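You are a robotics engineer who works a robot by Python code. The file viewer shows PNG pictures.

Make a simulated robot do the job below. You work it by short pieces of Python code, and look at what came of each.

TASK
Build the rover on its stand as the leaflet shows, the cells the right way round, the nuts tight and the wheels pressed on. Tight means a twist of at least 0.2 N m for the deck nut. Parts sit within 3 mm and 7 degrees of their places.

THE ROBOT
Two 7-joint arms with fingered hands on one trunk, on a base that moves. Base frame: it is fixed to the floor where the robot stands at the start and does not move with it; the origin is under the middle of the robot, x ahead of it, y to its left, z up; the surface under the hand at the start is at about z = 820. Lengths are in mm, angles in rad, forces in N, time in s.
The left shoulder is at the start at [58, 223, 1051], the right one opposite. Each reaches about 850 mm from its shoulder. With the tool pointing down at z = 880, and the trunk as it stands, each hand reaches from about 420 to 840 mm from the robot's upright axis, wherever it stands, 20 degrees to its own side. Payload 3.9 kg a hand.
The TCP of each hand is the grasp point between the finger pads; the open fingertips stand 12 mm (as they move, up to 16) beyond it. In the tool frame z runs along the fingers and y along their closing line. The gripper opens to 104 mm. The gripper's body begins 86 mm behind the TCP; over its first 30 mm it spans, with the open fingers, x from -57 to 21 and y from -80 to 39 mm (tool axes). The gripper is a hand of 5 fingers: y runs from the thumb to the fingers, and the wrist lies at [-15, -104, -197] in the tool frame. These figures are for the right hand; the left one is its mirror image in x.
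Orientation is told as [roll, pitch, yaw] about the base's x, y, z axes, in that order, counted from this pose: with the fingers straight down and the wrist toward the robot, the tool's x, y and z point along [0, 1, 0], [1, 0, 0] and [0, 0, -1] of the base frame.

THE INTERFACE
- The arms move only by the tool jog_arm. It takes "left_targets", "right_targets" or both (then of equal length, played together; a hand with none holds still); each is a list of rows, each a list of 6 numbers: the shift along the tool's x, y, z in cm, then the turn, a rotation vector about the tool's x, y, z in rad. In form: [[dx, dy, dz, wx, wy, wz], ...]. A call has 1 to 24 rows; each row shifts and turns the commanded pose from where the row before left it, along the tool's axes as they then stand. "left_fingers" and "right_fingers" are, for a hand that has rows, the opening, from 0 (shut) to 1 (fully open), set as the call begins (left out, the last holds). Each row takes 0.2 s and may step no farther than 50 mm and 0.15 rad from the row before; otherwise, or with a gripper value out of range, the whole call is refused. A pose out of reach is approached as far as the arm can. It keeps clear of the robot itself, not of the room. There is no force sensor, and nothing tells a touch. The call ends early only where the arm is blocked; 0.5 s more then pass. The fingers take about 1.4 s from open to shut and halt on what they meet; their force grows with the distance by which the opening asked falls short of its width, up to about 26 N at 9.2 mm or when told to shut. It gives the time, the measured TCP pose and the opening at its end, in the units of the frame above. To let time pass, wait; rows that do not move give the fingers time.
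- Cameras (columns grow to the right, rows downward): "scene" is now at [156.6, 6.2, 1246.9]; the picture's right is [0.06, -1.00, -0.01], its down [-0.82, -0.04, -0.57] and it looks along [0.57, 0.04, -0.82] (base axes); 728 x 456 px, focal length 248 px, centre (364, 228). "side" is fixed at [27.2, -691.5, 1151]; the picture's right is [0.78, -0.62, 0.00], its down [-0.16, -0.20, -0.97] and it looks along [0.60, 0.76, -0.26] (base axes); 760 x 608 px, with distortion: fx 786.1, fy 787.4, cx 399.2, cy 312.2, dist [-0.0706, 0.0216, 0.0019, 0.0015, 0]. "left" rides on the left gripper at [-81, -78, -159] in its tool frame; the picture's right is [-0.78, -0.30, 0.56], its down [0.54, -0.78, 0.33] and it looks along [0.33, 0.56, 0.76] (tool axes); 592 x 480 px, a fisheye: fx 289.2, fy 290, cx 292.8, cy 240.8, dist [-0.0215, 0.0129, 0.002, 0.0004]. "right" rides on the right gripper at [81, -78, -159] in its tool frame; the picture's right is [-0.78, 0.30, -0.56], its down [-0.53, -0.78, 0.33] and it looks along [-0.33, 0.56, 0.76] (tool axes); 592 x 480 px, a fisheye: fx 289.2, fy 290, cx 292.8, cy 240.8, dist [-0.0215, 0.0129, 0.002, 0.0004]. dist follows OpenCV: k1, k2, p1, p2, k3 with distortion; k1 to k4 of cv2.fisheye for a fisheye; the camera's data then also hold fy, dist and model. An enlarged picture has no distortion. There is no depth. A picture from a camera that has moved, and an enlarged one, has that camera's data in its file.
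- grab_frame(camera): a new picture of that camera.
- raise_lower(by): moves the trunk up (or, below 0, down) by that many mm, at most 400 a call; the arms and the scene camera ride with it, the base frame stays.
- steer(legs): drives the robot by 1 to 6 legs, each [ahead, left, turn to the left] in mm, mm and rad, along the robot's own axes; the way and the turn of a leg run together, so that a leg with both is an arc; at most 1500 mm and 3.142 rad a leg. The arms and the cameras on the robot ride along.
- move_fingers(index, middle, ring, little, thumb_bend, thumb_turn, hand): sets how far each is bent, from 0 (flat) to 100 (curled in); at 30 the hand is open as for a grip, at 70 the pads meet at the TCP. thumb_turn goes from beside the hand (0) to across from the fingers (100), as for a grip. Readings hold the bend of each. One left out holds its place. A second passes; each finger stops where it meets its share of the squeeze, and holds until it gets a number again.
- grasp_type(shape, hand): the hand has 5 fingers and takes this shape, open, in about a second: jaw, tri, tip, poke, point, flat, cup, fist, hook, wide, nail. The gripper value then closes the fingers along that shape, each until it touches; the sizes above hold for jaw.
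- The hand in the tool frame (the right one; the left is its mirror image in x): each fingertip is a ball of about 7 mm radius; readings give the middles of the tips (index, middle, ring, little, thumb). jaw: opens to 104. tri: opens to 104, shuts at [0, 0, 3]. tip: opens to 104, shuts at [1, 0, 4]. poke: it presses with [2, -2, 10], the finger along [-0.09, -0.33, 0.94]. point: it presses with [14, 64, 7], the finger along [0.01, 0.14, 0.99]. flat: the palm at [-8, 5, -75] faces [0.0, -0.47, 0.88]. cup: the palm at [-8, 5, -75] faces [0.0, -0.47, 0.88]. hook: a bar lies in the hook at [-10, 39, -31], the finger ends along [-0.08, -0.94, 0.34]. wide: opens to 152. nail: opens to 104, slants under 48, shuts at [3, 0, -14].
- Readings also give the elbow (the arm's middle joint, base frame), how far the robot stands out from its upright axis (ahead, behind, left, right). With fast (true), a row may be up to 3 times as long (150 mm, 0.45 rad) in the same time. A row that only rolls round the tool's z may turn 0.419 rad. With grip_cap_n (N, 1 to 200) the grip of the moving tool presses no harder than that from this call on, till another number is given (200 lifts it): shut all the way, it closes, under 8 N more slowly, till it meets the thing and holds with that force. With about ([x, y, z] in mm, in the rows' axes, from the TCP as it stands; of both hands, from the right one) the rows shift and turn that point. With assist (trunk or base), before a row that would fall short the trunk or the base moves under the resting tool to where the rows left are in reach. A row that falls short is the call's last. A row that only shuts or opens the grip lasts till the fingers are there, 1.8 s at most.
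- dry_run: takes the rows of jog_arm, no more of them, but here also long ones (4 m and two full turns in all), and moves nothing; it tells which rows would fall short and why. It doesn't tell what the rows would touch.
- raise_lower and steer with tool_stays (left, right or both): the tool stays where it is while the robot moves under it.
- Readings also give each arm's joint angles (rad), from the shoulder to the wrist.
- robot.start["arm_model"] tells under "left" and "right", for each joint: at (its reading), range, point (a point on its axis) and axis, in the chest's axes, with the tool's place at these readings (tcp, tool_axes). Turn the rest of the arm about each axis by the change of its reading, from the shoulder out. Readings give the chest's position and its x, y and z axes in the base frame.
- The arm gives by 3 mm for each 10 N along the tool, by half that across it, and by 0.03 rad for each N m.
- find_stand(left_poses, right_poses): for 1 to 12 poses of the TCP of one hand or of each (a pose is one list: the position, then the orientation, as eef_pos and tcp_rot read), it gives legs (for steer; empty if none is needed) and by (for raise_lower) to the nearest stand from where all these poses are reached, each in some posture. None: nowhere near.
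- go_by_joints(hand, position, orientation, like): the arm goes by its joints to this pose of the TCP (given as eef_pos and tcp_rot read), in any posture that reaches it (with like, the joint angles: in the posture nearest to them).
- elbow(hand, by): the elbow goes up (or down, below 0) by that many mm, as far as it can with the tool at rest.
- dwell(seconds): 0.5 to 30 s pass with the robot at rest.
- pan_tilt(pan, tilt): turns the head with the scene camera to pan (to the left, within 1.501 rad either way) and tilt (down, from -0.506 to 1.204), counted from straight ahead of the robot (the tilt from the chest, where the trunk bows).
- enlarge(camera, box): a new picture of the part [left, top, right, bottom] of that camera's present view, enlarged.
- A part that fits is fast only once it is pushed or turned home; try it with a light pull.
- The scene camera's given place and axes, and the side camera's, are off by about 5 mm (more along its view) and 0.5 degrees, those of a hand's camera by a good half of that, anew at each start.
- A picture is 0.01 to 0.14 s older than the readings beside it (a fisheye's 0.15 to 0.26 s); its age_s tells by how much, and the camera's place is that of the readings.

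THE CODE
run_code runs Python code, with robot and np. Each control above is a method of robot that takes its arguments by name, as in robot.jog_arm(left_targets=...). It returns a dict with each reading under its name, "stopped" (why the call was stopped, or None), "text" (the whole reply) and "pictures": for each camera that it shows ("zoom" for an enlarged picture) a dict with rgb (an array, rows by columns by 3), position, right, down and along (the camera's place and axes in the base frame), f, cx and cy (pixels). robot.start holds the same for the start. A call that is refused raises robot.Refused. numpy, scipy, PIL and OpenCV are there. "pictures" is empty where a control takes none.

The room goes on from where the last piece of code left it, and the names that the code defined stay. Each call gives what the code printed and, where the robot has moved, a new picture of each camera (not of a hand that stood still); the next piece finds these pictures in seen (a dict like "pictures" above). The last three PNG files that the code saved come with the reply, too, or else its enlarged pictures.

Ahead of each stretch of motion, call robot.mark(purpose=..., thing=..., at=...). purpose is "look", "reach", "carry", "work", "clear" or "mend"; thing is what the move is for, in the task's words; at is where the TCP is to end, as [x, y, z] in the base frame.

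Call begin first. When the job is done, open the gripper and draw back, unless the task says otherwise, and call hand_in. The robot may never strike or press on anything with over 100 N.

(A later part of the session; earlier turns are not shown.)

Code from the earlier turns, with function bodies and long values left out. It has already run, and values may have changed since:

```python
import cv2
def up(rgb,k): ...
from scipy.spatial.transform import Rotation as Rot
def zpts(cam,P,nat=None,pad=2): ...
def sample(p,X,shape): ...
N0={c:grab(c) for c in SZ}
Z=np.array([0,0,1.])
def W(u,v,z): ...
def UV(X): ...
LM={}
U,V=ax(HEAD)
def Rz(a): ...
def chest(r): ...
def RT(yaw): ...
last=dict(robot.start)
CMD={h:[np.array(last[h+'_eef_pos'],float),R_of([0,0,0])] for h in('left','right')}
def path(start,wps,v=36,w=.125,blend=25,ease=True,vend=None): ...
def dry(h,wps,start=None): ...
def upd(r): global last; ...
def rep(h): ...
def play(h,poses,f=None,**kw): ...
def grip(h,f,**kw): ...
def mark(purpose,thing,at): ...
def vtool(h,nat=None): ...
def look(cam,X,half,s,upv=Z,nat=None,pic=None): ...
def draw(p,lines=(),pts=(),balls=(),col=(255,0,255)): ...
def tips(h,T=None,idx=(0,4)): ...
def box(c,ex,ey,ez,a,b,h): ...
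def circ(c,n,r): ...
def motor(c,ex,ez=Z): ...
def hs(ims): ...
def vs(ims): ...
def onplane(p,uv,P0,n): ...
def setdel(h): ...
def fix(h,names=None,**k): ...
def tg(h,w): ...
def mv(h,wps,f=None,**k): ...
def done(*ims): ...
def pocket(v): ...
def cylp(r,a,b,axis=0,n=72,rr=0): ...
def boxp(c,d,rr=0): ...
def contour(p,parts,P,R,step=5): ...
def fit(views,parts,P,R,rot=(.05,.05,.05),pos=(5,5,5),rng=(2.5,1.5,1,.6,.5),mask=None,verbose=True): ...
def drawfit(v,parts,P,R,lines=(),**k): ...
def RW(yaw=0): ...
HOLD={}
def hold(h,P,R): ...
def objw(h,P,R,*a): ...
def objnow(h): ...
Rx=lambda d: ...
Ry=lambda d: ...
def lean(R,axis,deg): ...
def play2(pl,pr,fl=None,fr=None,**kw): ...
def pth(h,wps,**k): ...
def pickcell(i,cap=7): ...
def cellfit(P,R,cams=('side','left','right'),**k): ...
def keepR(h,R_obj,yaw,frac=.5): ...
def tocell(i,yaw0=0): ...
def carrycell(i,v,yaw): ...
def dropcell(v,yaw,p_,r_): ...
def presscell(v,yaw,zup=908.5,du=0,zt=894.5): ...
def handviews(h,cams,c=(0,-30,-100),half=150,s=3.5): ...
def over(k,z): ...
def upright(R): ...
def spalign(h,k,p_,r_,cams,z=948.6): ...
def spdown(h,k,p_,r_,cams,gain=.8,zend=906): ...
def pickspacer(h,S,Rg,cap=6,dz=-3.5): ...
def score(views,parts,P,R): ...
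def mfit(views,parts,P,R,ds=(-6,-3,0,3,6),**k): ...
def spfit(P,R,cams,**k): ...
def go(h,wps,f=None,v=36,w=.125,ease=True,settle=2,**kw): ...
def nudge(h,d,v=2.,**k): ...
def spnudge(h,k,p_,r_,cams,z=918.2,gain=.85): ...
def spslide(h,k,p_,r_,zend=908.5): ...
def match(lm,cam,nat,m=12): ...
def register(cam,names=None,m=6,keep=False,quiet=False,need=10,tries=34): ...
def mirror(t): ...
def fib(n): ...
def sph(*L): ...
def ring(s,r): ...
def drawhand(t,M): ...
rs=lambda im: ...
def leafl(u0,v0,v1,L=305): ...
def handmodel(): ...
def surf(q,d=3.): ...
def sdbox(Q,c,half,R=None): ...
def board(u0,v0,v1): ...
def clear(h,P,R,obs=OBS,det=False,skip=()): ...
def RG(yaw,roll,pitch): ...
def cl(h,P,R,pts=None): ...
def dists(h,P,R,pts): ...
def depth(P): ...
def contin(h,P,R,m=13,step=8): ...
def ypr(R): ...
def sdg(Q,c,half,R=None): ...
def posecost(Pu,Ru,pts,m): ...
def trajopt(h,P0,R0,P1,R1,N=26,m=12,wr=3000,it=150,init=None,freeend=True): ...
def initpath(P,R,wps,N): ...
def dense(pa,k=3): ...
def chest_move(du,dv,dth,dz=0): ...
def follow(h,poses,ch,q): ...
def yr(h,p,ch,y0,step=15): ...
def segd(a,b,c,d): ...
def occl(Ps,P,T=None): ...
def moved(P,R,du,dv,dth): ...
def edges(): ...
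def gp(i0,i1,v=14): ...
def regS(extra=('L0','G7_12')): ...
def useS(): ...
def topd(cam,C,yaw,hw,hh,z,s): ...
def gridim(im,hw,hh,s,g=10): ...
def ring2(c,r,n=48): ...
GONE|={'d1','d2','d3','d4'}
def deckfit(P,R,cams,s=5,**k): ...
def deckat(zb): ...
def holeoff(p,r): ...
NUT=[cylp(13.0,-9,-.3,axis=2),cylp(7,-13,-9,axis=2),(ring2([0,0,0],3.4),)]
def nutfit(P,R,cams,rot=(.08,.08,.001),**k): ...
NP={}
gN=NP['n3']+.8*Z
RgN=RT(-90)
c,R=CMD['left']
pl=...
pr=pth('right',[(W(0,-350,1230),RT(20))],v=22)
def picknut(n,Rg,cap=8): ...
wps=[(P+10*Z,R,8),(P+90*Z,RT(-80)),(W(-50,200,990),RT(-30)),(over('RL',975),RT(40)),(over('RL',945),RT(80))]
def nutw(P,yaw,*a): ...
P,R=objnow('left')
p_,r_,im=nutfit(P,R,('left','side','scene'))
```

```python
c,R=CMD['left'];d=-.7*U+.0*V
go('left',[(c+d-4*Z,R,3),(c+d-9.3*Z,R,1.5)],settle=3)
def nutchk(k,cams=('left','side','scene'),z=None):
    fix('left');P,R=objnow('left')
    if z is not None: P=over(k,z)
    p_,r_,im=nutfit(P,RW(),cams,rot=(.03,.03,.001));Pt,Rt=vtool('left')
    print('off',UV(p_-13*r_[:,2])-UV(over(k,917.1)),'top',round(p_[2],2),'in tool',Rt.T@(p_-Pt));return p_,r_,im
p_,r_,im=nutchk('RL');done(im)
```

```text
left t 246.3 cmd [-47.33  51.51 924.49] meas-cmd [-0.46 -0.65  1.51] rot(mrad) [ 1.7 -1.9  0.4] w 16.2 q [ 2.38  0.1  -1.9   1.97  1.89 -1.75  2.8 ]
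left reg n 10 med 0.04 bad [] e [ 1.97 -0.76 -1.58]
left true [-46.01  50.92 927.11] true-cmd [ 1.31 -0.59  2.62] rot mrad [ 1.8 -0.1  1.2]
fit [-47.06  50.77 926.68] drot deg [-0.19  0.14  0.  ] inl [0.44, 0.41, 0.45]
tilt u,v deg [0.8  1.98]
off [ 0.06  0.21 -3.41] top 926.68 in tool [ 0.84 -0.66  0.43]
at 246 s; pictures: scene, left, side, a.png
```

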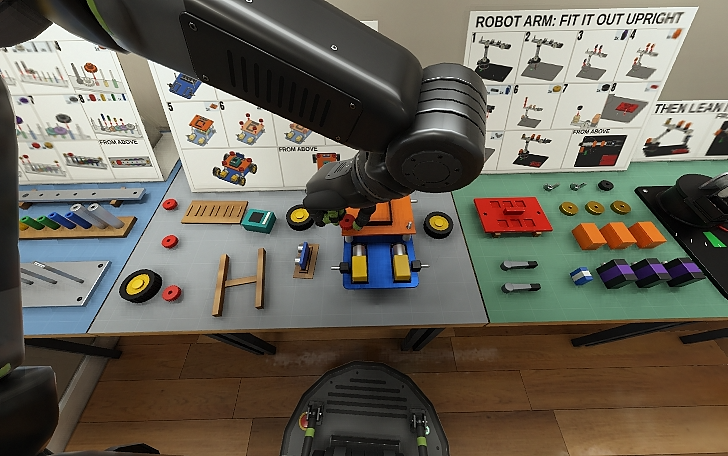

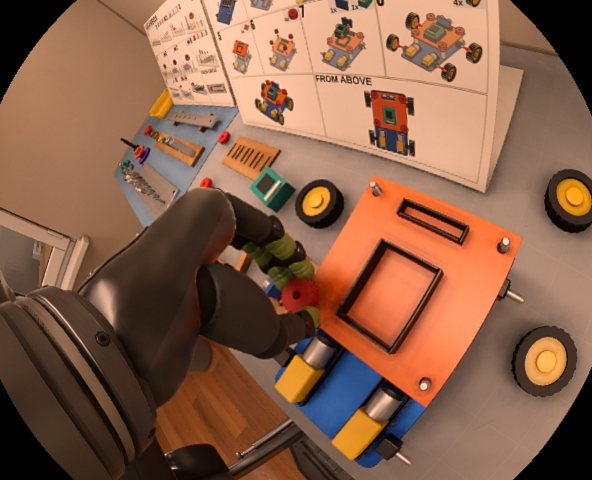

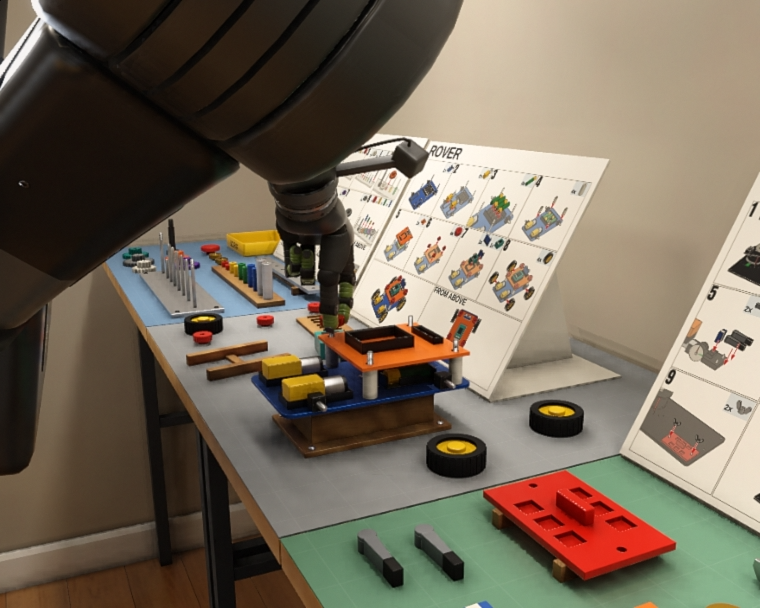

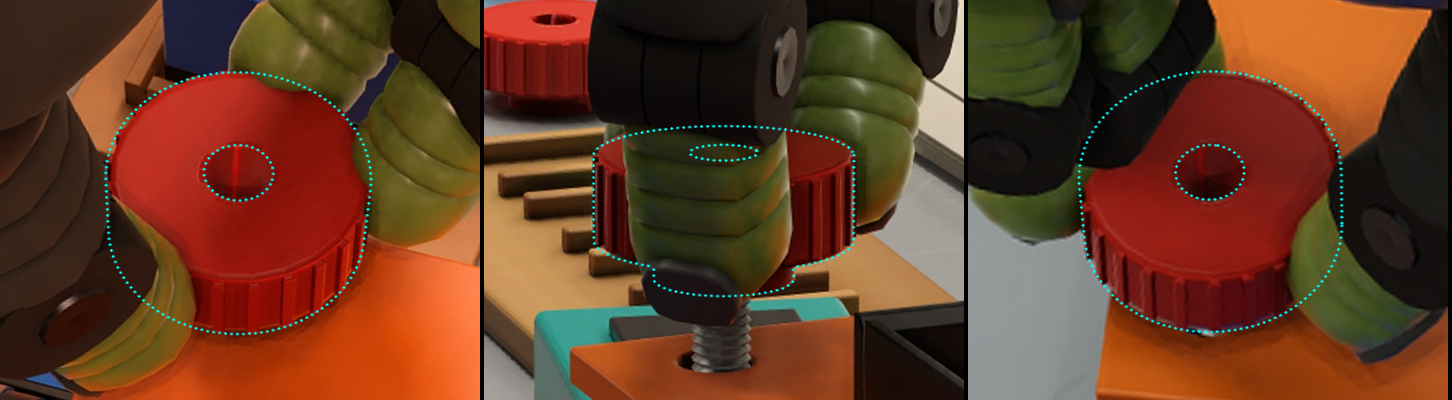

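```python
nudge('left',-3.5*Z,v=1.2,settle=3)
p_,r_,im=nutchk('RL');done(im)
```

```text
left t 248.0 cmd [-47.33  51.51 920.99] meas-cmd [-1.49 -1.08 -0.09] rot(mrad) [ 3.4 -2.9  0.4] w 15.8 q [ 2.37  0.1  -1.9   1.98  1.88 -1.74  2.81]
left reg n 10 med 0.04 bad [] e [ 1.22 -1.21  0.2 ]
left true [-46.46  50.58 922.47] true-cmd [ 0.87 -0.93  1.48] rot mrad [ 2.3 -0.3  1.3]
fit [-47.46  50.16 921.94] drot deg [-0.17  0.03 -0.  ] inl [0.43, 0.46, 0.47]
tilt u,v deg [0.96 1.03]
off [-0.38 -0.18 -8.16] top 921.94 in tool [ 0.66 -0.86  0.53]
at 248 s; pictures: scene, left, side, a.png
```

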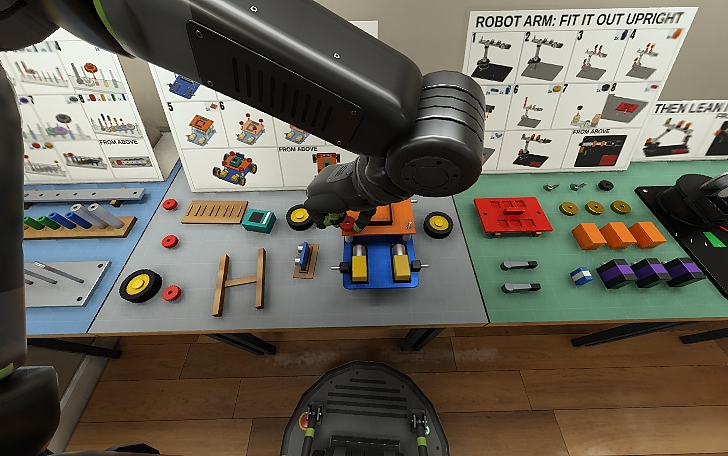

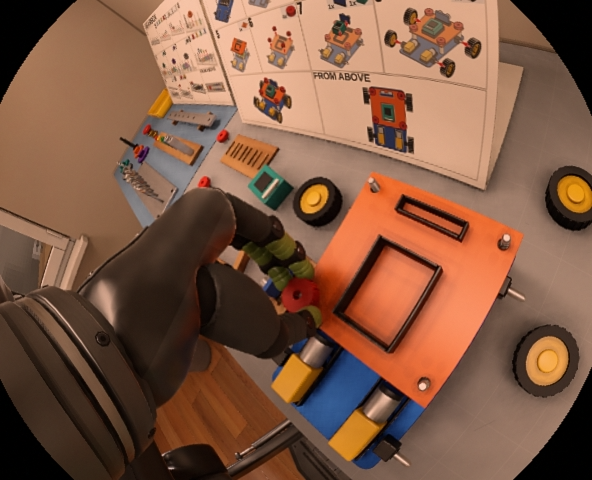

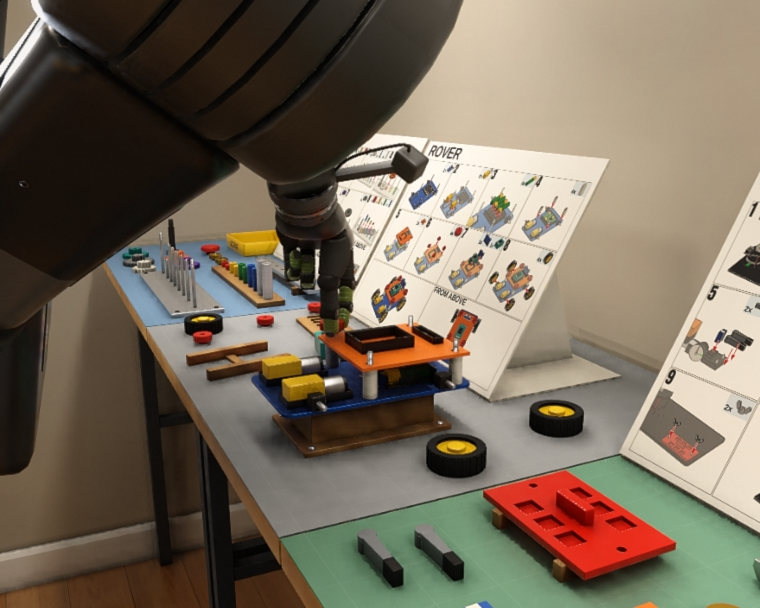

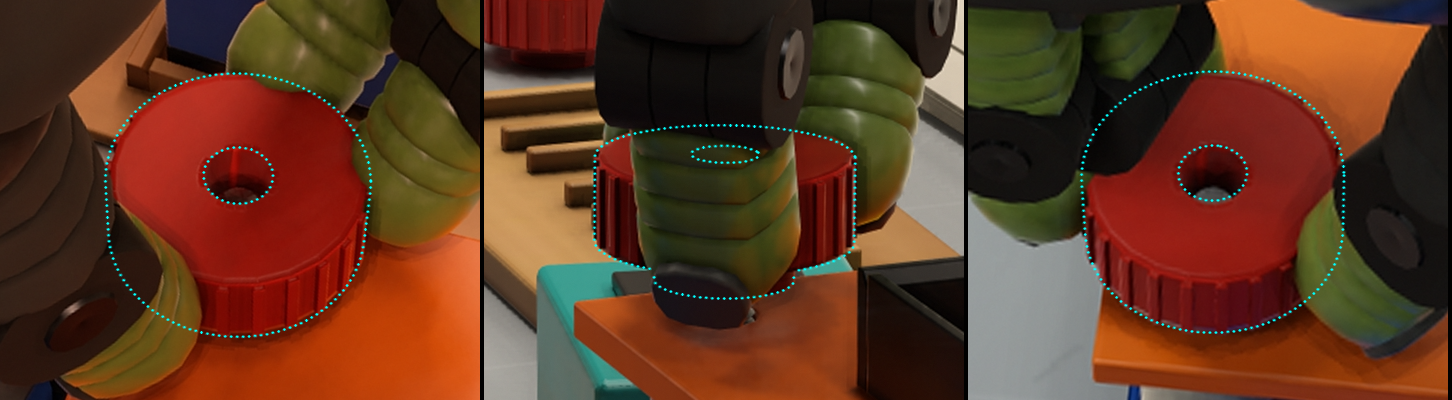

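```python
P,R=vtool('left');print(last['left_fingertips'])
for t in tips('left',idx=(0,1,4)): print(R.T@(t-p_),round(t[2],1))
o=over('RL',0)
def grid_plane(o,e,rs=(18,27.2,30),zs=(909,913,917,921)):
    L=[]
    for sg in(-1,1):
        for r in rs: L.append(np.array([o+sg*r*e+z*Z for z in(905,930)]))
    for z in zs: L.append(np.array([o-32*e+z*Z,o+32*e+z*Z]))
    return L
ims=[draw(look(c,over('RL',918),(40,26),14),grid_plane(o,R[:,1])) for c in('scene','left')]
done(vs(ims))
```

```text
[[-9.0, 12.5, 4.4], [8.7, 14.2, 4.2], [24.5, -5.2, -64.7], [36.1, -5.3, -70.1], [-1.0, -19.6, 2.6]]
[-9.66 13.36  3.87] 918.0
[ 8.04 15.06  3.67] 918.2
[ -1.66 -18.74   2.07] 919.9
at 248 s; pictures: a.png
```

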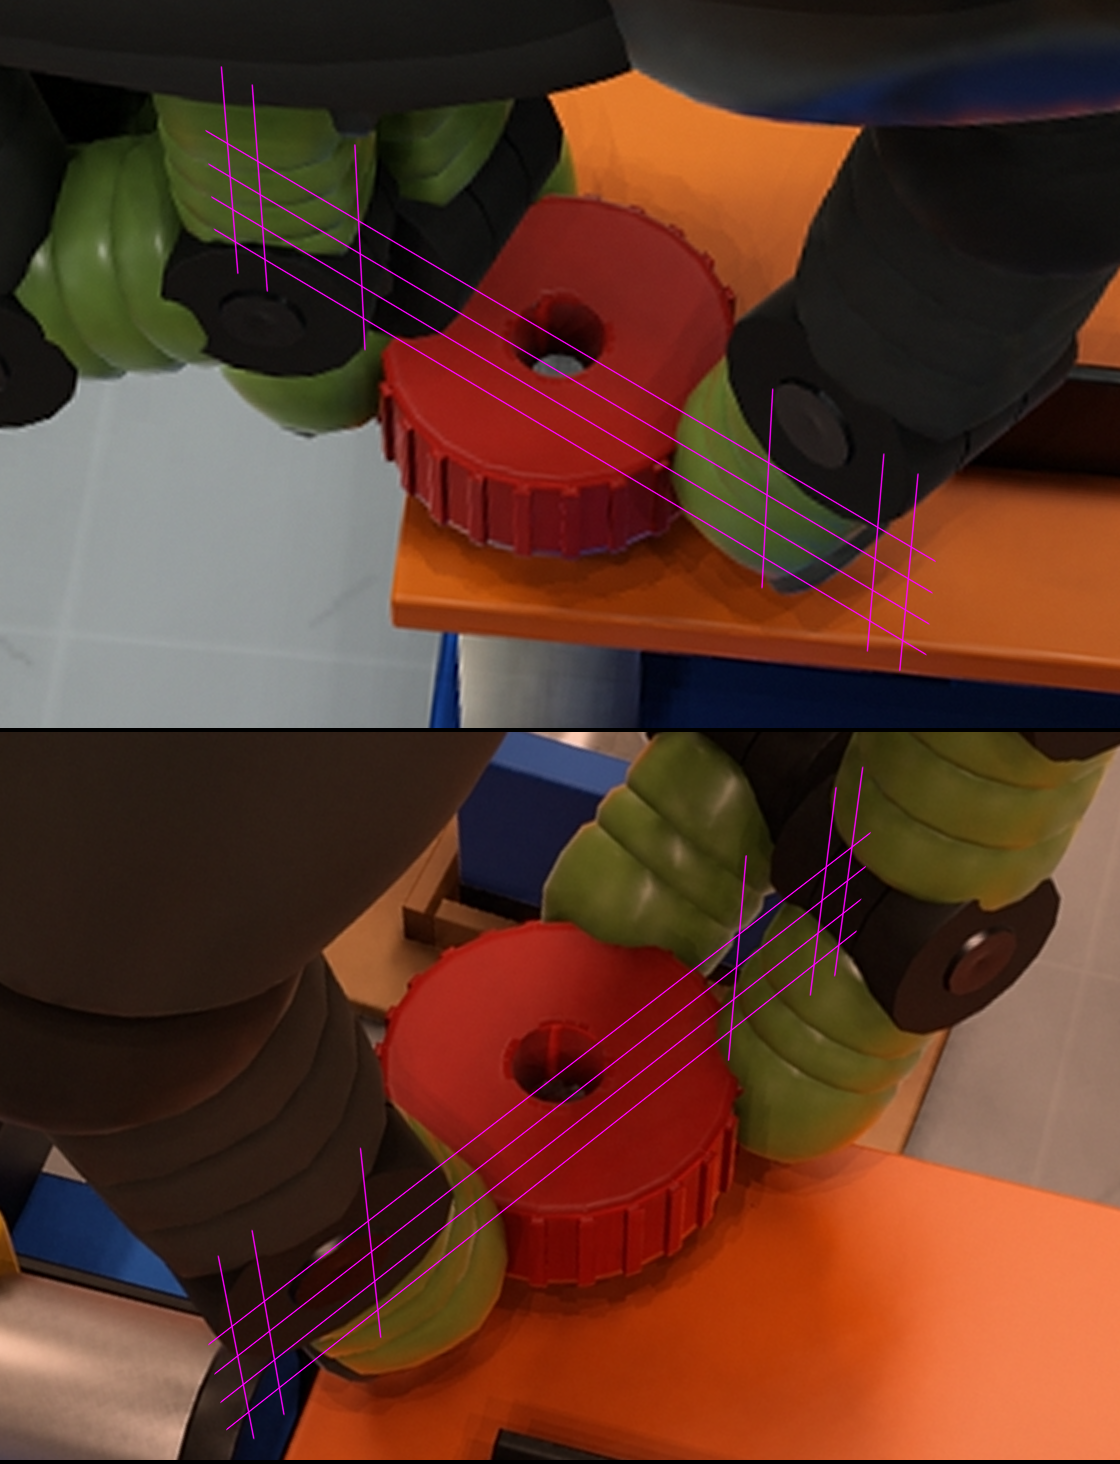

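```python
def yawof(R): return np.degrees(np.arctan2(R[:,1]@V,R[:,1]@U))
def steps(a,w,ramp=(.35,.7)):
    A=abs(a);r=list(ramp);n=max(0,int(np.ceil(A/w-2*sum(r))));s=np.array(r+[1]*n+r[::-1],float);return s/s.sum()*a
def roll(h,deg,ab,w=.27,settle=2,f=None,**kw):
    "deg>0: clockwise seen from above"
    s=list(steps(np.radians(deg),w))+[0]*settle;ab=np.array([ab[0],ab[1],0.]);r=None
    while s:
        n=len(s) if len(s)<=24 else (len(s)+1)//2;ch_,s=s[:n],s[n:];a={h+'_targets':[[0,0,0,0,0,float(x)] for x in ch_]}
        if f is not None: a[h+'_fingers']=float(f);f=None
        r=upd(robot.jog_arm(**a,about=[float(x) for x in ab],**kw))
        P,R=CMD[h];R2=R@Rz(sum(ch_));CMD[h]=[P+R@ab-R2@ab,R2]
        if r.get('stopped') or 'short' in r['text']: print(r['text']);break
    rep(h);return r
mark('work','nut',over('RL',920))
ab=R.T@(over('RL',922)-P);print(ab)
roll('left',255,ab,settle=3);print(last['left_fingertips'],yawof(CMD['left'][1]))
register('scene')
p_,r_,im=nutchk('RL');done(im)
```

```text
[ 0.49 -0.83  0.47]
left t 252.5 cmd [-48.85  51.73 920.99] meas-cmd [-0.8   0.16 -0.49] rot(mrad) [-1.7 -4.7  1.8] w 15.6 q [ 1.88  0.29 -1.54  1.57  2.31 -1.89 -1.91]
[[-9.2, 12.9, 4.4], [8.0, 14.4, 4.6], [24.5, -5.2, -64.7], [36.1, -5.3, -70.1], [0.5, -19.4, 2.6]] 164.9208430061459
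scene reg n 10 med 0.08 bad [] e [ 0.05 -0.59  0.16]
left reg n 10 med 0.04 bad [] e [ 0.38  2.42 -1.13]
left true [-48.07  51.25 922.37] true-cmd [ 0.78 -0.48  1.38] rot mrad [-1.2 -4.4  0.5]
fit [-47.15  50.26 921.21] drot deg [ 0.01 -0.01  0.  ] inl [0.51, 0.67, 0.13]
tilt u,v deg [-0.1  -0.39]
off [ 0.18  0.24 -8.89] top 921.21 in tool [ 0.72 -1.14  1.17]
at 253 s; pictures: scene, left, side, a.png
```

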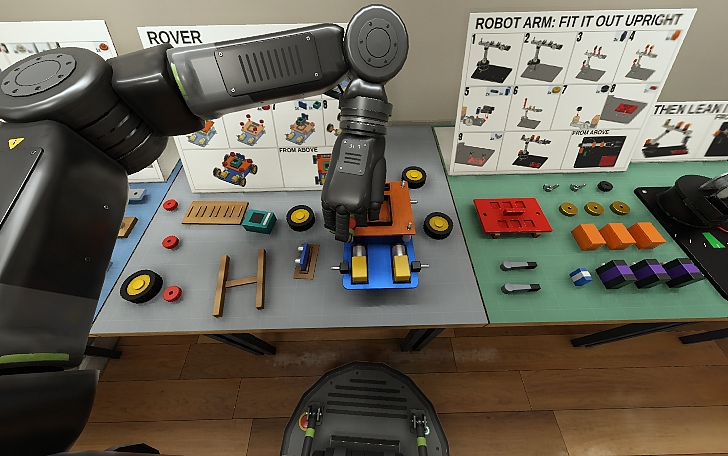

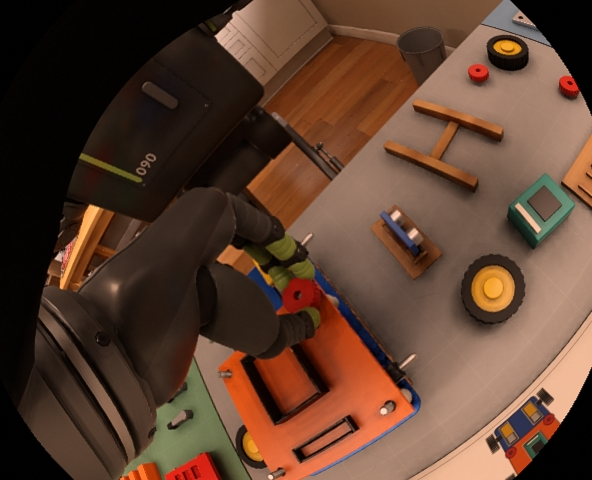

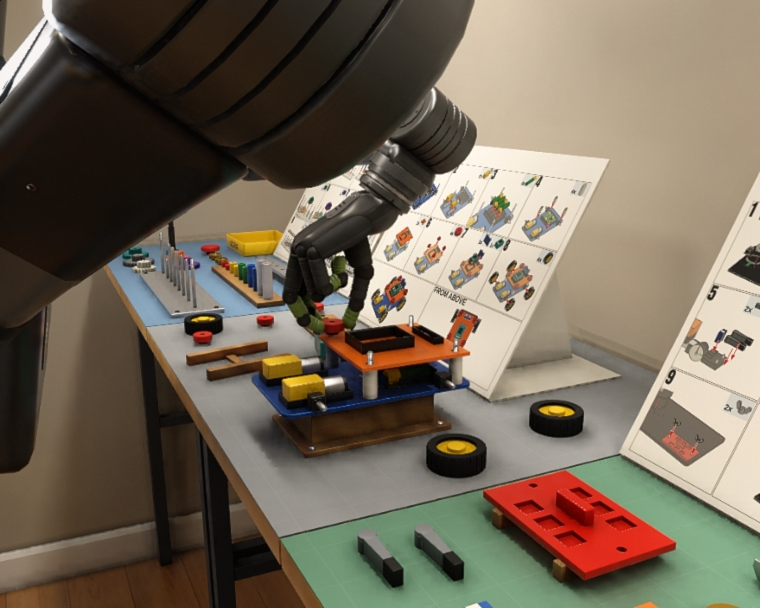

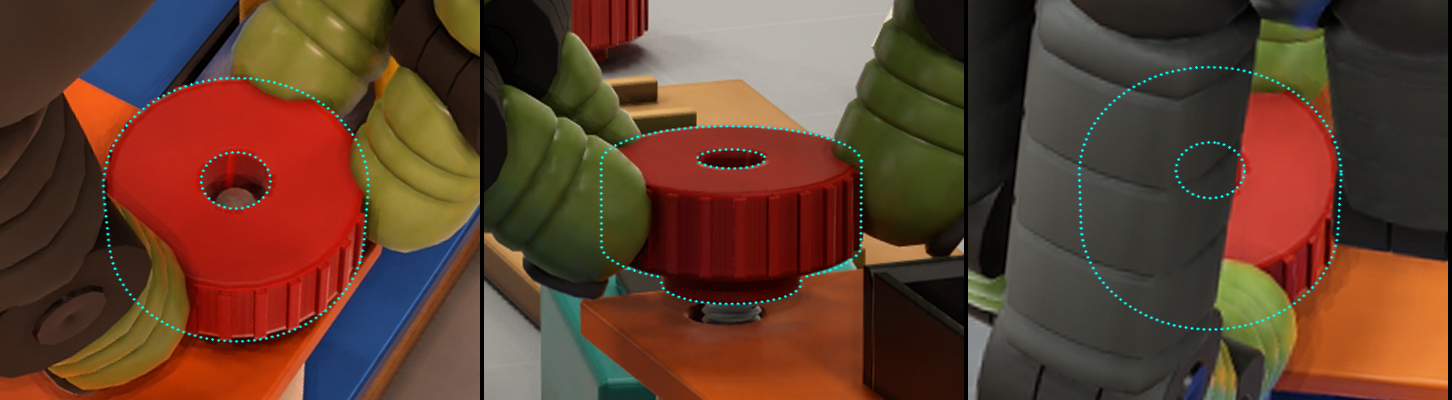

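```python
P,R=vtool('left');o=over('RL',0)
for t in tips('left',idx=(0,1,4)): print(R.T@(t-p_),round(t[2],1))
L=grid_plane(o+7.3*R[:,0],R[:,1],rs=(15,25,27,30),zs=(909,913,917,920.3,924))
done(draw(look('side',over('RL',920),(45,26),16),L))
```

```text
[-9.92 14.04  3.23] 917.9
[ 7.28 15.54  3.43] 917.7
[ -0.22 -18.26   1.43] 919.9
at 253 s; pictures: a.png
```

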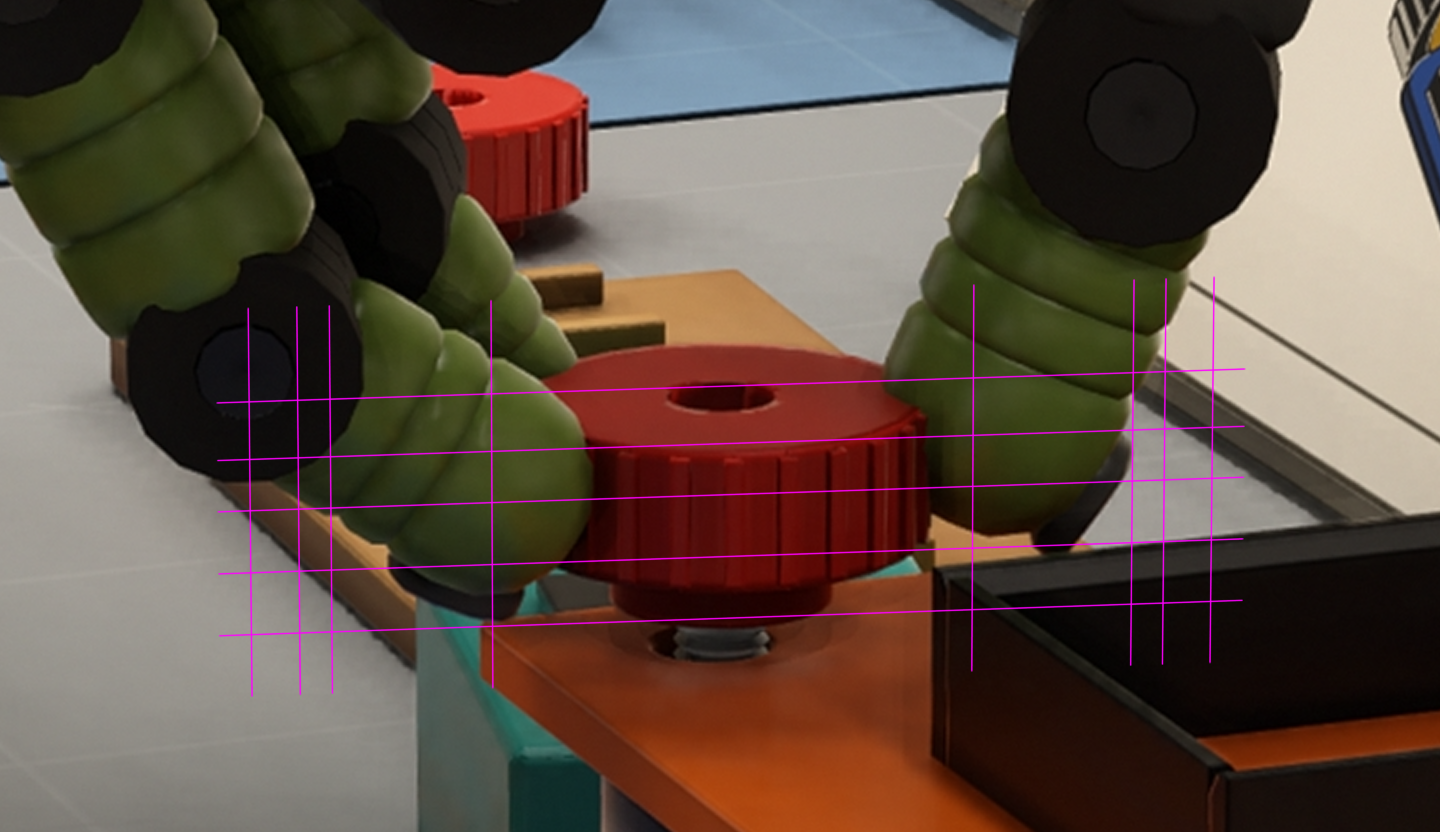

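```python
YAW={'left':-195.08}
AB=np.array([.6,-.9,0])
def sm(x): x=np.clip(x,0,1);return x*x*(3-2*x)
def back(k,y1,zt,dl,up=(None,None),zh=933.,f=.37,w=.36,h='left',settle=2):
    "open, wind back anticlockwise to yaw y1 (hopping to zh between the yaws in up), end at true height zt"
    c0,R0=CMD[h];y0=YAW[h];a0=c0+R0@AB;a1=over(k,zt)-dl;ys=y0+np.degrees(np.cumsum(steps(np.radians(y1-y0),w,(.2,.5,.8))))
    ps=[(c0+.15*Z,R0),(c0+.3*Z,R0)];E=R0@RT(y0).T
    for y in ys:
        t=(y-y0)/(y1-y0);a=a0+(a1-a0)*t
        if up[0] is not None:
            z=zh-dl[2];a[2]=a0[2]+(z-a0[2])*sm((y-y0)/(up[0]-y0)) if y<up[1] else z+(a1[2]-z)*sm((y-up[1])/(y1-up[1]))
        R=Rot.from_rotvec(Rot.from_matrix(E).as_rotvec()*(1-t)).as_matrix()@RT(y);ps.append((a-R@AB,R))
    YAW[h]=y1
    return play(h,ps+[ps[-1]]*settle,f,fast=True)
def uvz(*a): return W(*a)-W(0,0,0)
back('RL',64,922.4,uvz(1.1,-.8,2.4),up=(-140,0))
register('scene');p_,r_,im=nutchk('RL',z=921.2);print(last['left_fingertips']);done(im)
```

```text
left t 257.8 cmd [-47.47  51.45 920.  ] meas-cmd [-2.24 -1.62  1.5 ] rot(mrad) [ 2.7 -5.8  1.2] w 39.5 q [ 2.48  0.04 -2.    1.95  1.99 -1.64  2.82]
scene reg n 10 med 0.05 bad [] e [ 0.34 -0.59  0.22]
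left reg n 10 med 0.07 bad [] e [ 2.81 -1.48 -1.12]
left true [-46.9   49.67 921.83] true-cmd [ 0.57 -1.79  1.83] rot mrad [ 1.3 -8.2  3.1]
fit [-47.15  50.1  921.37] drot deg [-0.01 -0.01  0.  ] inl [0.6, 0.39, 0.46]
tilt u,v deg [0.12 0.41]
off [ 0.12 -0.1  -8.73] top 921.37 in tool [0.42 0.27 0.46]
[[-8.0, 26.0, 3.5], [7.9, 27.2, 4.2], [25.1, -7.2, -54.9], [36.1, -7.7, -62.0], [-0.2, -27.3, 2.3]]
at 258 s; pictures: scene, left, side, a.png
```

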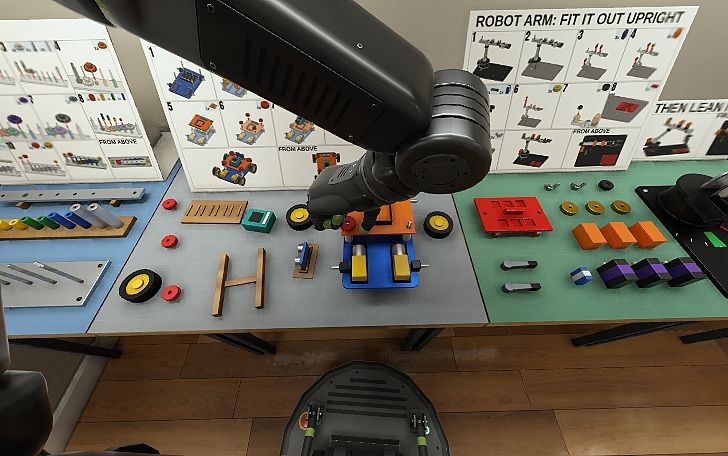

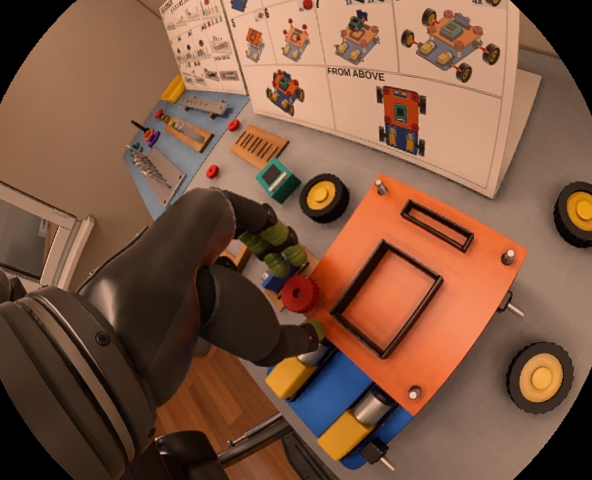

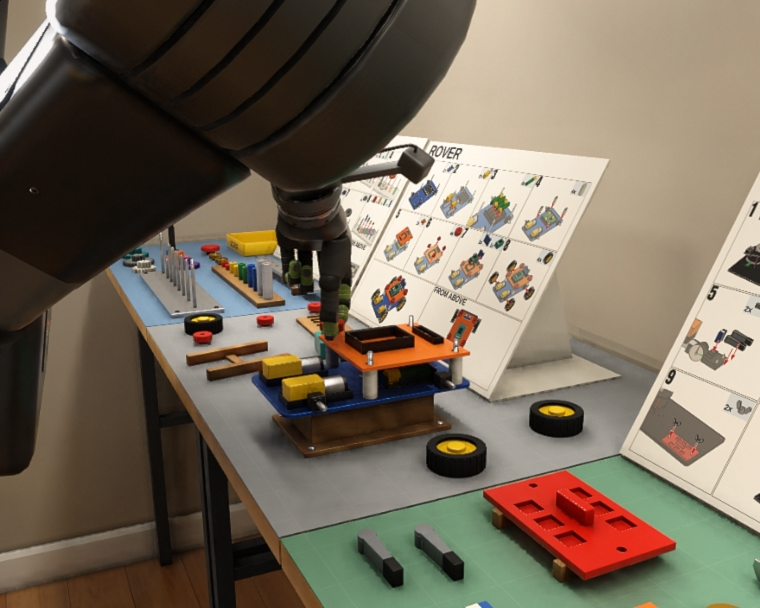

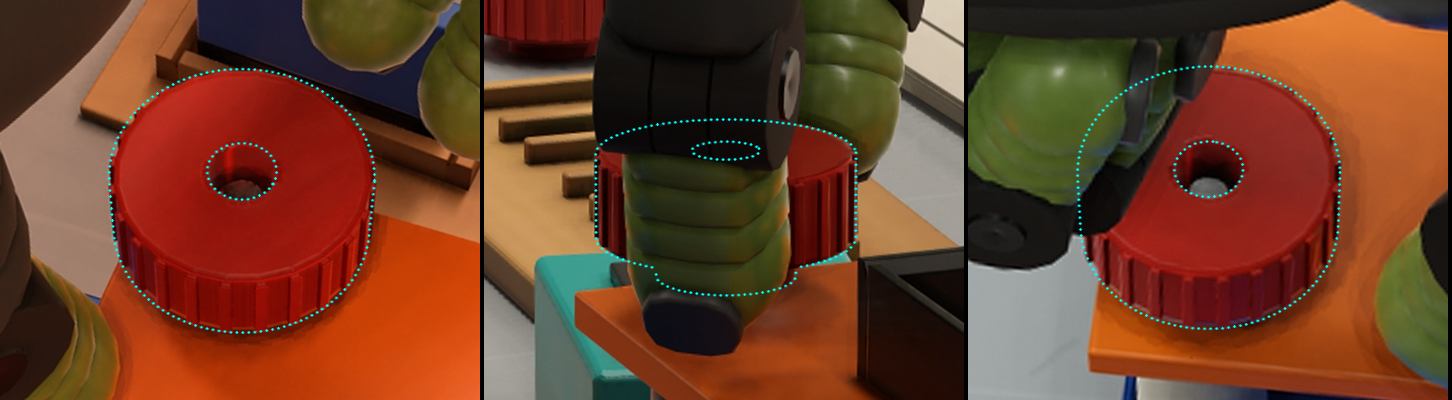

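```python
def drive(k,y1,d=np.zeros(3),cap=8,w=.28,h='left',nclose=4,settle=2,dend=np.zeros(3)):
    "close (with a small shift d) and turn clockwise to yaw y1"
    c0,R0=CMD[h];y0=YAW[h];a0=c0+R0@AB+d;ps=[(c0+d*min(1,(i+1)/2)+.02*i*Z,R0) for i in range(nclose)]
    for y in y0+np.degrees(np.cumsum(steps(np.radians(y1-y0),w,(.25,.6)))):
        R=Rz(np.radians(y-y0))@R0;ps.append((a0+dend*(y-y0)/(y1-y0)-R@AB,R))
    YAW[h]=y1;TURN[k]=TURN.get(k,0)+y0-y1
    return play(h,ps+[ps[-1]]*settle,0,fast=True,grip_cap_n=cap)
TURN={'RL':255}
drive('RL',-220,uvz(.2,.9,.8));print(last['left_fingertips'],TURN)
p_,r_,im=nutchk('RL',('left','side'),z=920.5);done(im)
```

```text
left t 264.7 cmd [-48.51  52.84 920.8 ] meas-cmd [-0.68 -0.24  0.5 ] rot(mrad) [ 2.1  0.9 -6.3] w 17.0 q [ 2.04  0.18 -1.74  1.57  2.31 -1.94 -2.36]
[[-7.9, 13.9, 4.2], [8.5, 13.7, 4.3], [24.9, -3.6, -65.8], [37.1, -5.7, -70.1], [-0.1, -18.7, 3.2]] {'RL': 539}
left reg n 10 med 0.07 bad [] e [ 0.35  1.51 -1.15]
left true [-47.81  51.5  922.55] true-cmd [ 0.7  -1.34  1.75] rot mrad [ 3.1  3.6 -4.1]
fit [-47.49  50.45 920.48] drot deg [-0.06 -0.11  0.  ] inl [0.43, 0.57]
tilt u,v deg [-0.8  0.5]
off [-0.01  0.23 -9.62] top 920.48 in tool [ 0.6  -0.93  2.06]
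at 265 s; pictures: scene, left, side, a.png
```

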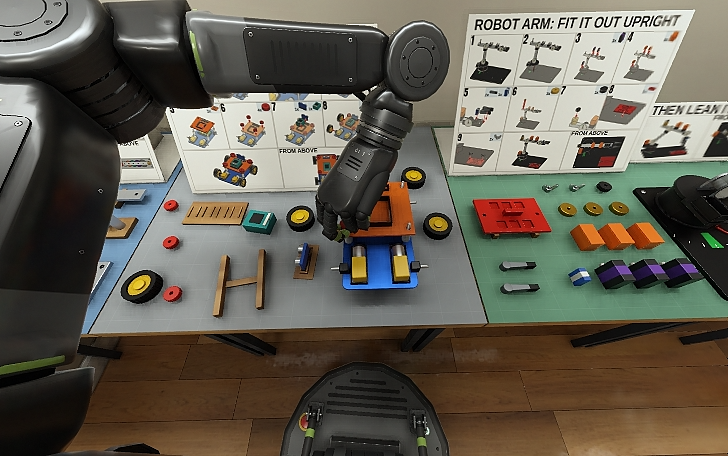

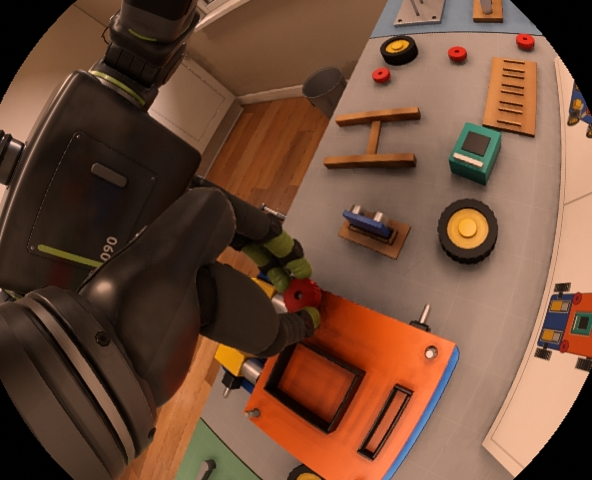

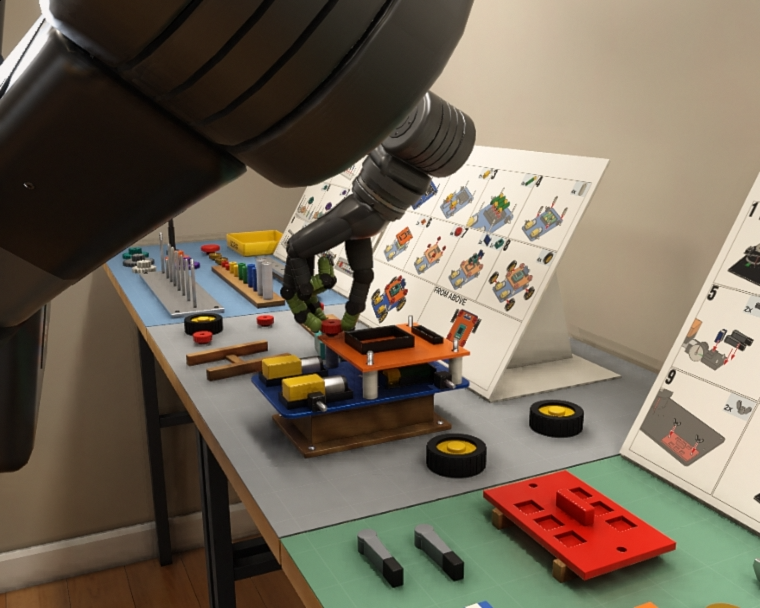

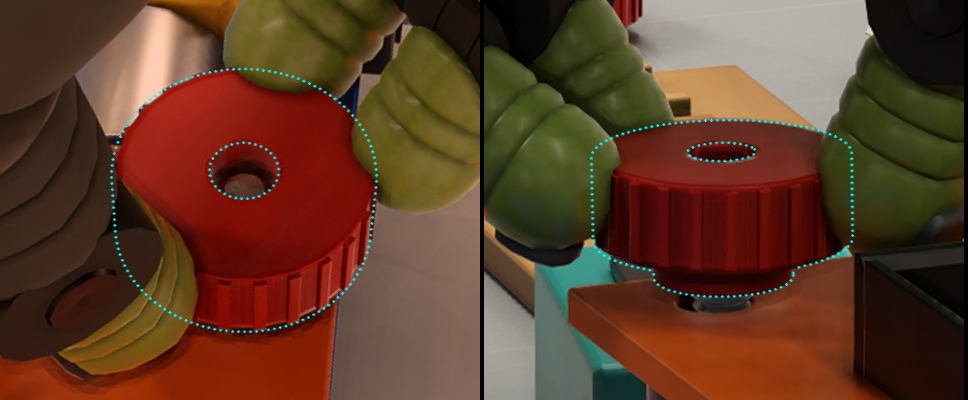

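```python
dlRL=uvz(.7,-1.6,1.8)
for i in range(2):
    back('RL',64,922.4,dlRL,up=(-150,0),settle=0)
    drive('RL',-220);print(last['left_fingertips'],TURN)
    p_,r_,im=nutchk('RL',('left','side'),z=921.94-TURN['RL']/360)
done(im)
```

```text
left t 270.5 cmd [-47.07  52.25 920.6 ] meas-cmd [ 0.12 -1.01  0.1 ] rot(mrad) [ 4.1 -3.1  3.2] w 37.6 q [ 2.51  0.02 -2.04  1.94  2.01 -1.6   2.79]
left t 277.4 cmd [-48.31  52.74 920.6 ] meas-cmd [ 0.27 -0.71  0.8 ] rot(mrad) [ 6.4 -0.2 -2.3] w 16.6 q [ 2.03  0.18 -1.74  1.56  2.31 -1.94 -2.35]
[[-9.1, 13.1, 4.5], [9.1, 14.3, 3.6], [24.3, -4.2, -66.0], [37.0, -6.1, -69.6], [0.6, -18.8, 3.4]] {'RL': 823}
left reg n 10 med 0.04 bad [] e [-0.17  2.69 -0.09]
left true [-47.6   52.   922.59] true-cmd [ 0.71 -0.74  1.99] rot mrad [ 6.1 -0.9 -4.1]
fit [-46.64  50.41 919.7 ] drot deg [-0.07 -0.1   0.  ] inl [0.48, 0.58]
tilt u,v deg [-0.62  0.56]
off [  0.81   0.18 -10.4 ] top 919.7 in tool [ 0.61 -1.77  2.88]
left t 283.4 cmd [-47.07  52.25 920.6 ] meas-cmd [-0.6  -0.96  0.3 ] rot(mrad) [ 4.1 -3.1 -0.8] w 35.6 q [ 2.49  0.03 -2.02  1.95  2.   -1.62  2.81]
left t 290.3 cmd [-48.31  52.74 920.6 ] meas-cmd [ 0.71 -2.77 -0.6 ] rot(mrad) [-2.3  1.9  0.7] w 15.3 q [ 2.04  0.18 -1.75  1.57  2.32 -1.93 -2.35]
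[[-8.3, 14.2, 3.4], [8.2, 15.4, 3.5], [24.6, -4.0, -66.2], [37.6, -6.3, -69.1], [0.3, -17.3, 2.9]] {'RL': 1107}
left reg n 10 med 0.04 bad [] e [-0.6   1.45 -0.29]
left true [-47.48  50.78 921.56] true-cmd [ 0.82 -1.96  0.96] rot mrad [-1.3  1.5  1. ]
fit [-47.61  50.43 918.97] drot deg [-0.03 -0.05  0.  ] inl [0.42, 0.56]
tilt u,v deg [-0.13  0.29]
off [ -0.27   0.26 -11.13] top 918.97 in tool [ 0.34 -0.13  2.58]
at 290 s; pictures: scene, side, a.png
```

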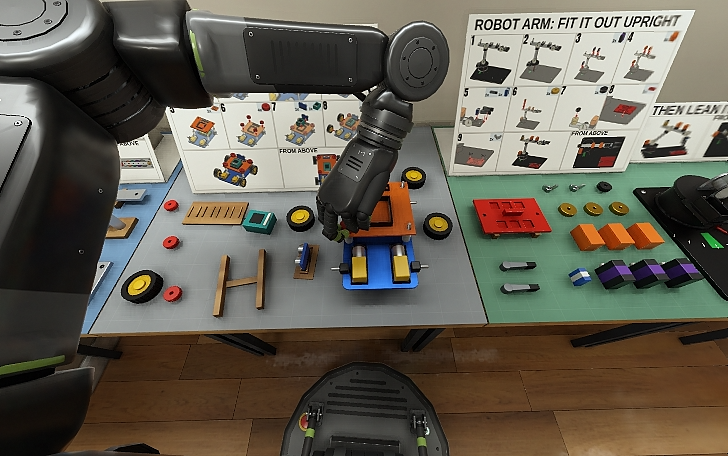

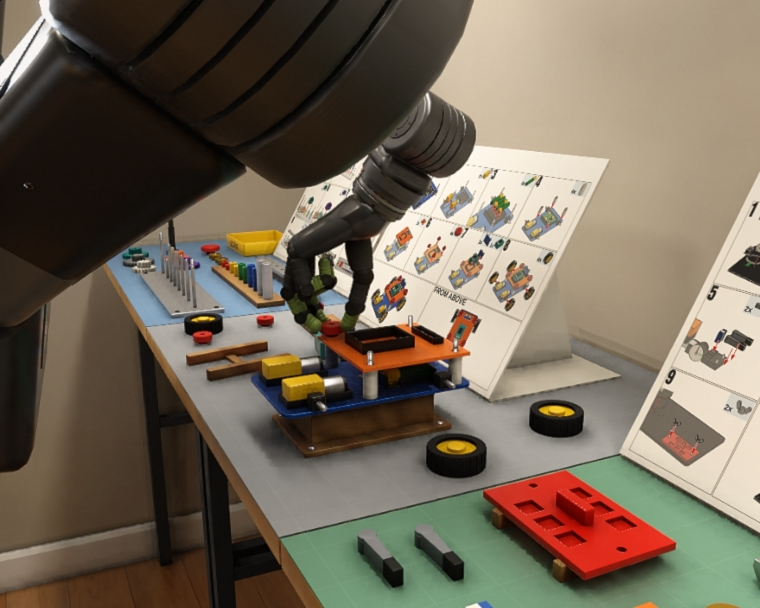

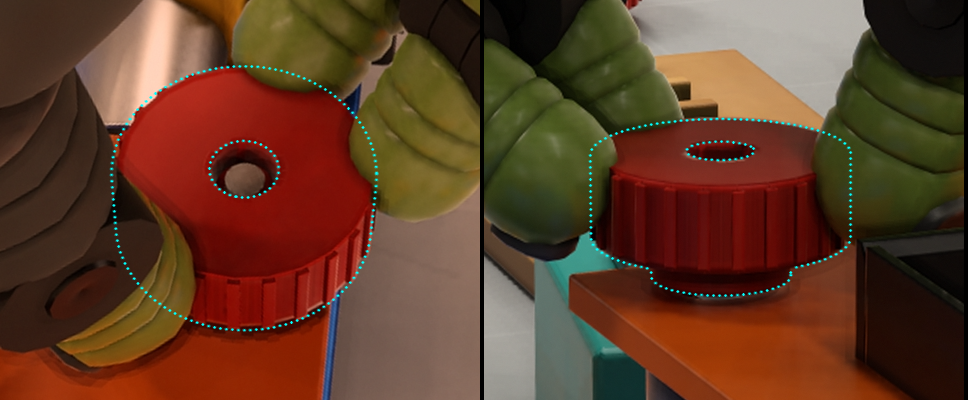

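```python
back('RL',64,922.3,dlRL,up=(-150,0),settle=0)
drive('RL',-220);print(last['left_fingertips'],TURN)
p_,r_,im=nutchk('RL',('left','side'),z=921.94-TURN['RL']/360)
done(im)
```

```text
left t 296.0 cmd [-47.07  52.25 920.5 ] meas-cmd [-0.95 -1.24  0.4 ] rot(mrad) [ 4.1 -5.3 -0.8] w 36.7 q [ 2.48  0.03 -2.02  1.95  1.99 -1.63  2.81]
left t 302.7 cmd [-48.31  52.74 920.5 ] meas-cmd [ 0.08 -1.27 -0.5 ] rot(mrad) [ 5.9 -2.3  2.7] w 15.3 q [ 2.05  0.18 -1.75  1.57  2.32 -1.94 -2.35]
[[-8.7, 13.8, 3.8], [8.6, 15.8, 3.3], [24.6, -4.5, -66.0], [36.6, -6.0, -71.1], [0.3, -17.8, 3.2]] {'RL': 1391}
left reg n 10 med 0.04 bad [] e [ 0.78  2.08 -0.3 ]
left true [-46.41  51.51 921.19] true-cmd [ 1.9  -1.23  0.69] rot mrad [ 4.1 -3.2  4. ]
fit [-47.72  49.56 918.13] drot deg [-0.07 -0.04 -0.  ] inl [0.44, 0.56]
tilt u,v deg [-0.73  0.45]
off [ -0.25  -0.65 -11.97] top 918.13 in tool [ 2.35 -0.24  3.05]
at 303 s; pictures: scene, side, a.png
```

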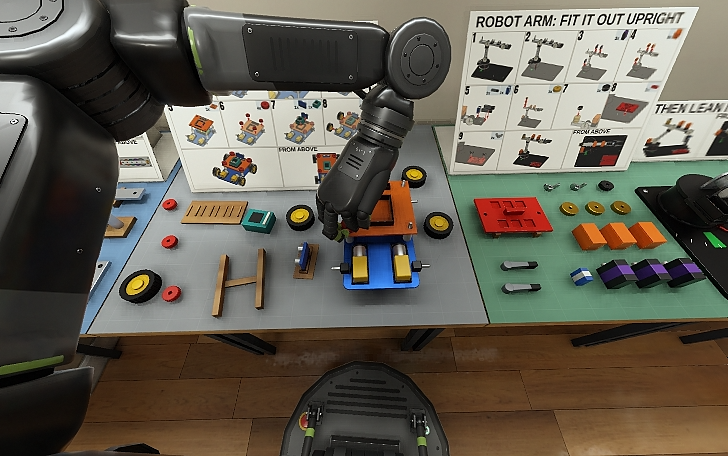

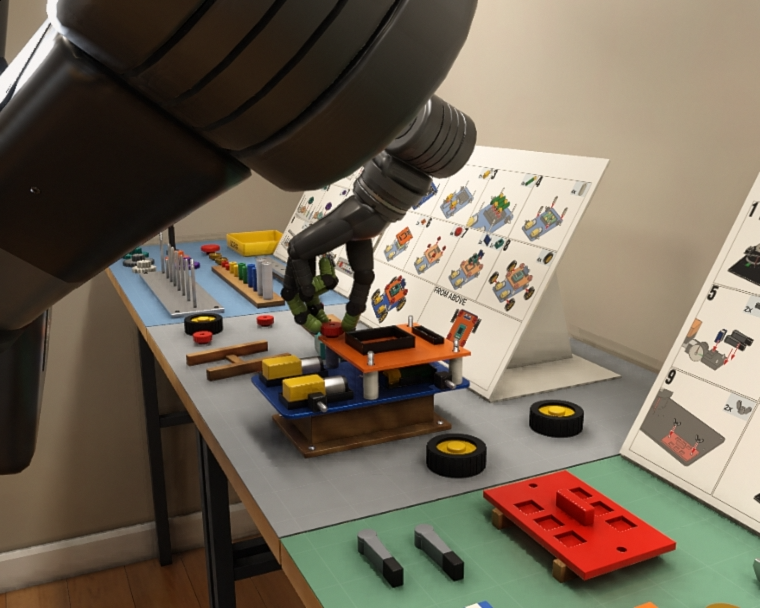

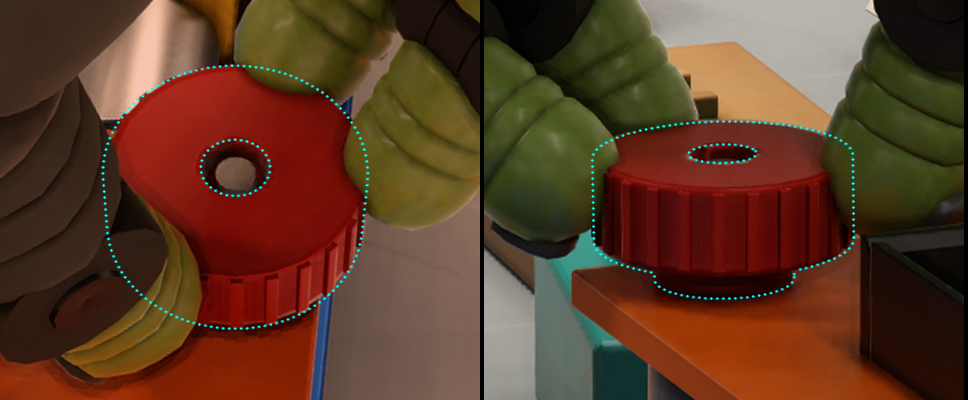

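```python
back('RL',-125,919.0,uvz(1.0,-1.0,1.7),w=.3)
p_,r_,im=nutchk('RL',('left','side'),z=918.1)
def unwrap(cam,p,r=13.05,half=75,bore=False):
    nat=N0[cam];d=nat['position']-p;a0=np.degrees(np.arctan2(d@V,d@U))+(180 if bore else 0)
    an=np.round(a0)+np.arange(-half,half,.25);zz=np.arange(-.3,-9 if not bore else -2,-.1)
    X=p+r*(np.cos(np.radians(an))[None,:,None]*U+np.sin(np.radians(an))[None,:,None]*V)+zz[:,None,None]*Z
    pic=zpts(cam,X.reshape(-1,3)[::53],nat);return an,sample(pic,X.reshape(-1,3),X.shape[:2])
def ribs(cam,p,half=32):
    an,im=unwrap(cam,p);g=im[15:75].astype(float).sum(2).mean(0);m=np.abs(an-an.mean())<half
    e=np.abs(np.gradient(cv2.GaussianBlur(g[None],(0,0),1.5)[0]));w=np.hanning(m.sum())
    c=((e[m]-e[m].mean())*w*np.exp(1j*np.radians(an[m])*24)).sum();return np.degrees(np.angle(c))/24%15,abs(c)/(e[m]*w).sum(),im
ph,q,u1=ribs('left',p_);ph2,q2,u2=ribs('side',p_);print(ph,q,ph2,q2)
done(im,up(vs([u1,u2]),2))
```

```text
left t 306.7 cmd [-49.31  50.71 917.3 ] meas-cmd [-0.87 -2.01  0.7 ] rot(mrad) [ 2.   1.1 -1.2] w 39.0 q [ 2.19  0.6  -1.94  1.89  2.49 -1.03 -1.14]
left reg n 6 med 0.06 bad [] e [-0.94 -0.24  1.41]
left true [-49.25  48.98 918.22] true-cmd [ 0.07 -1.73  0.92] rot mrad [3.2 2.2 0.7]
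fit [-47.41  47.76 915.51] drot deg [0.01 0.23 0.  ] inl [0.66, 0.33]
tilt u,v deg [1.13 0.34]
off [ -0.36  -2.42 -14.59] top 915.51 in tool [ 2.22 -0.06  2.71]
3.568819882924503 0.3183600959719683 4.974883546263146 0.1533714065361092
at 307 s; pictures: scene, left, side, a.png, b.png
```

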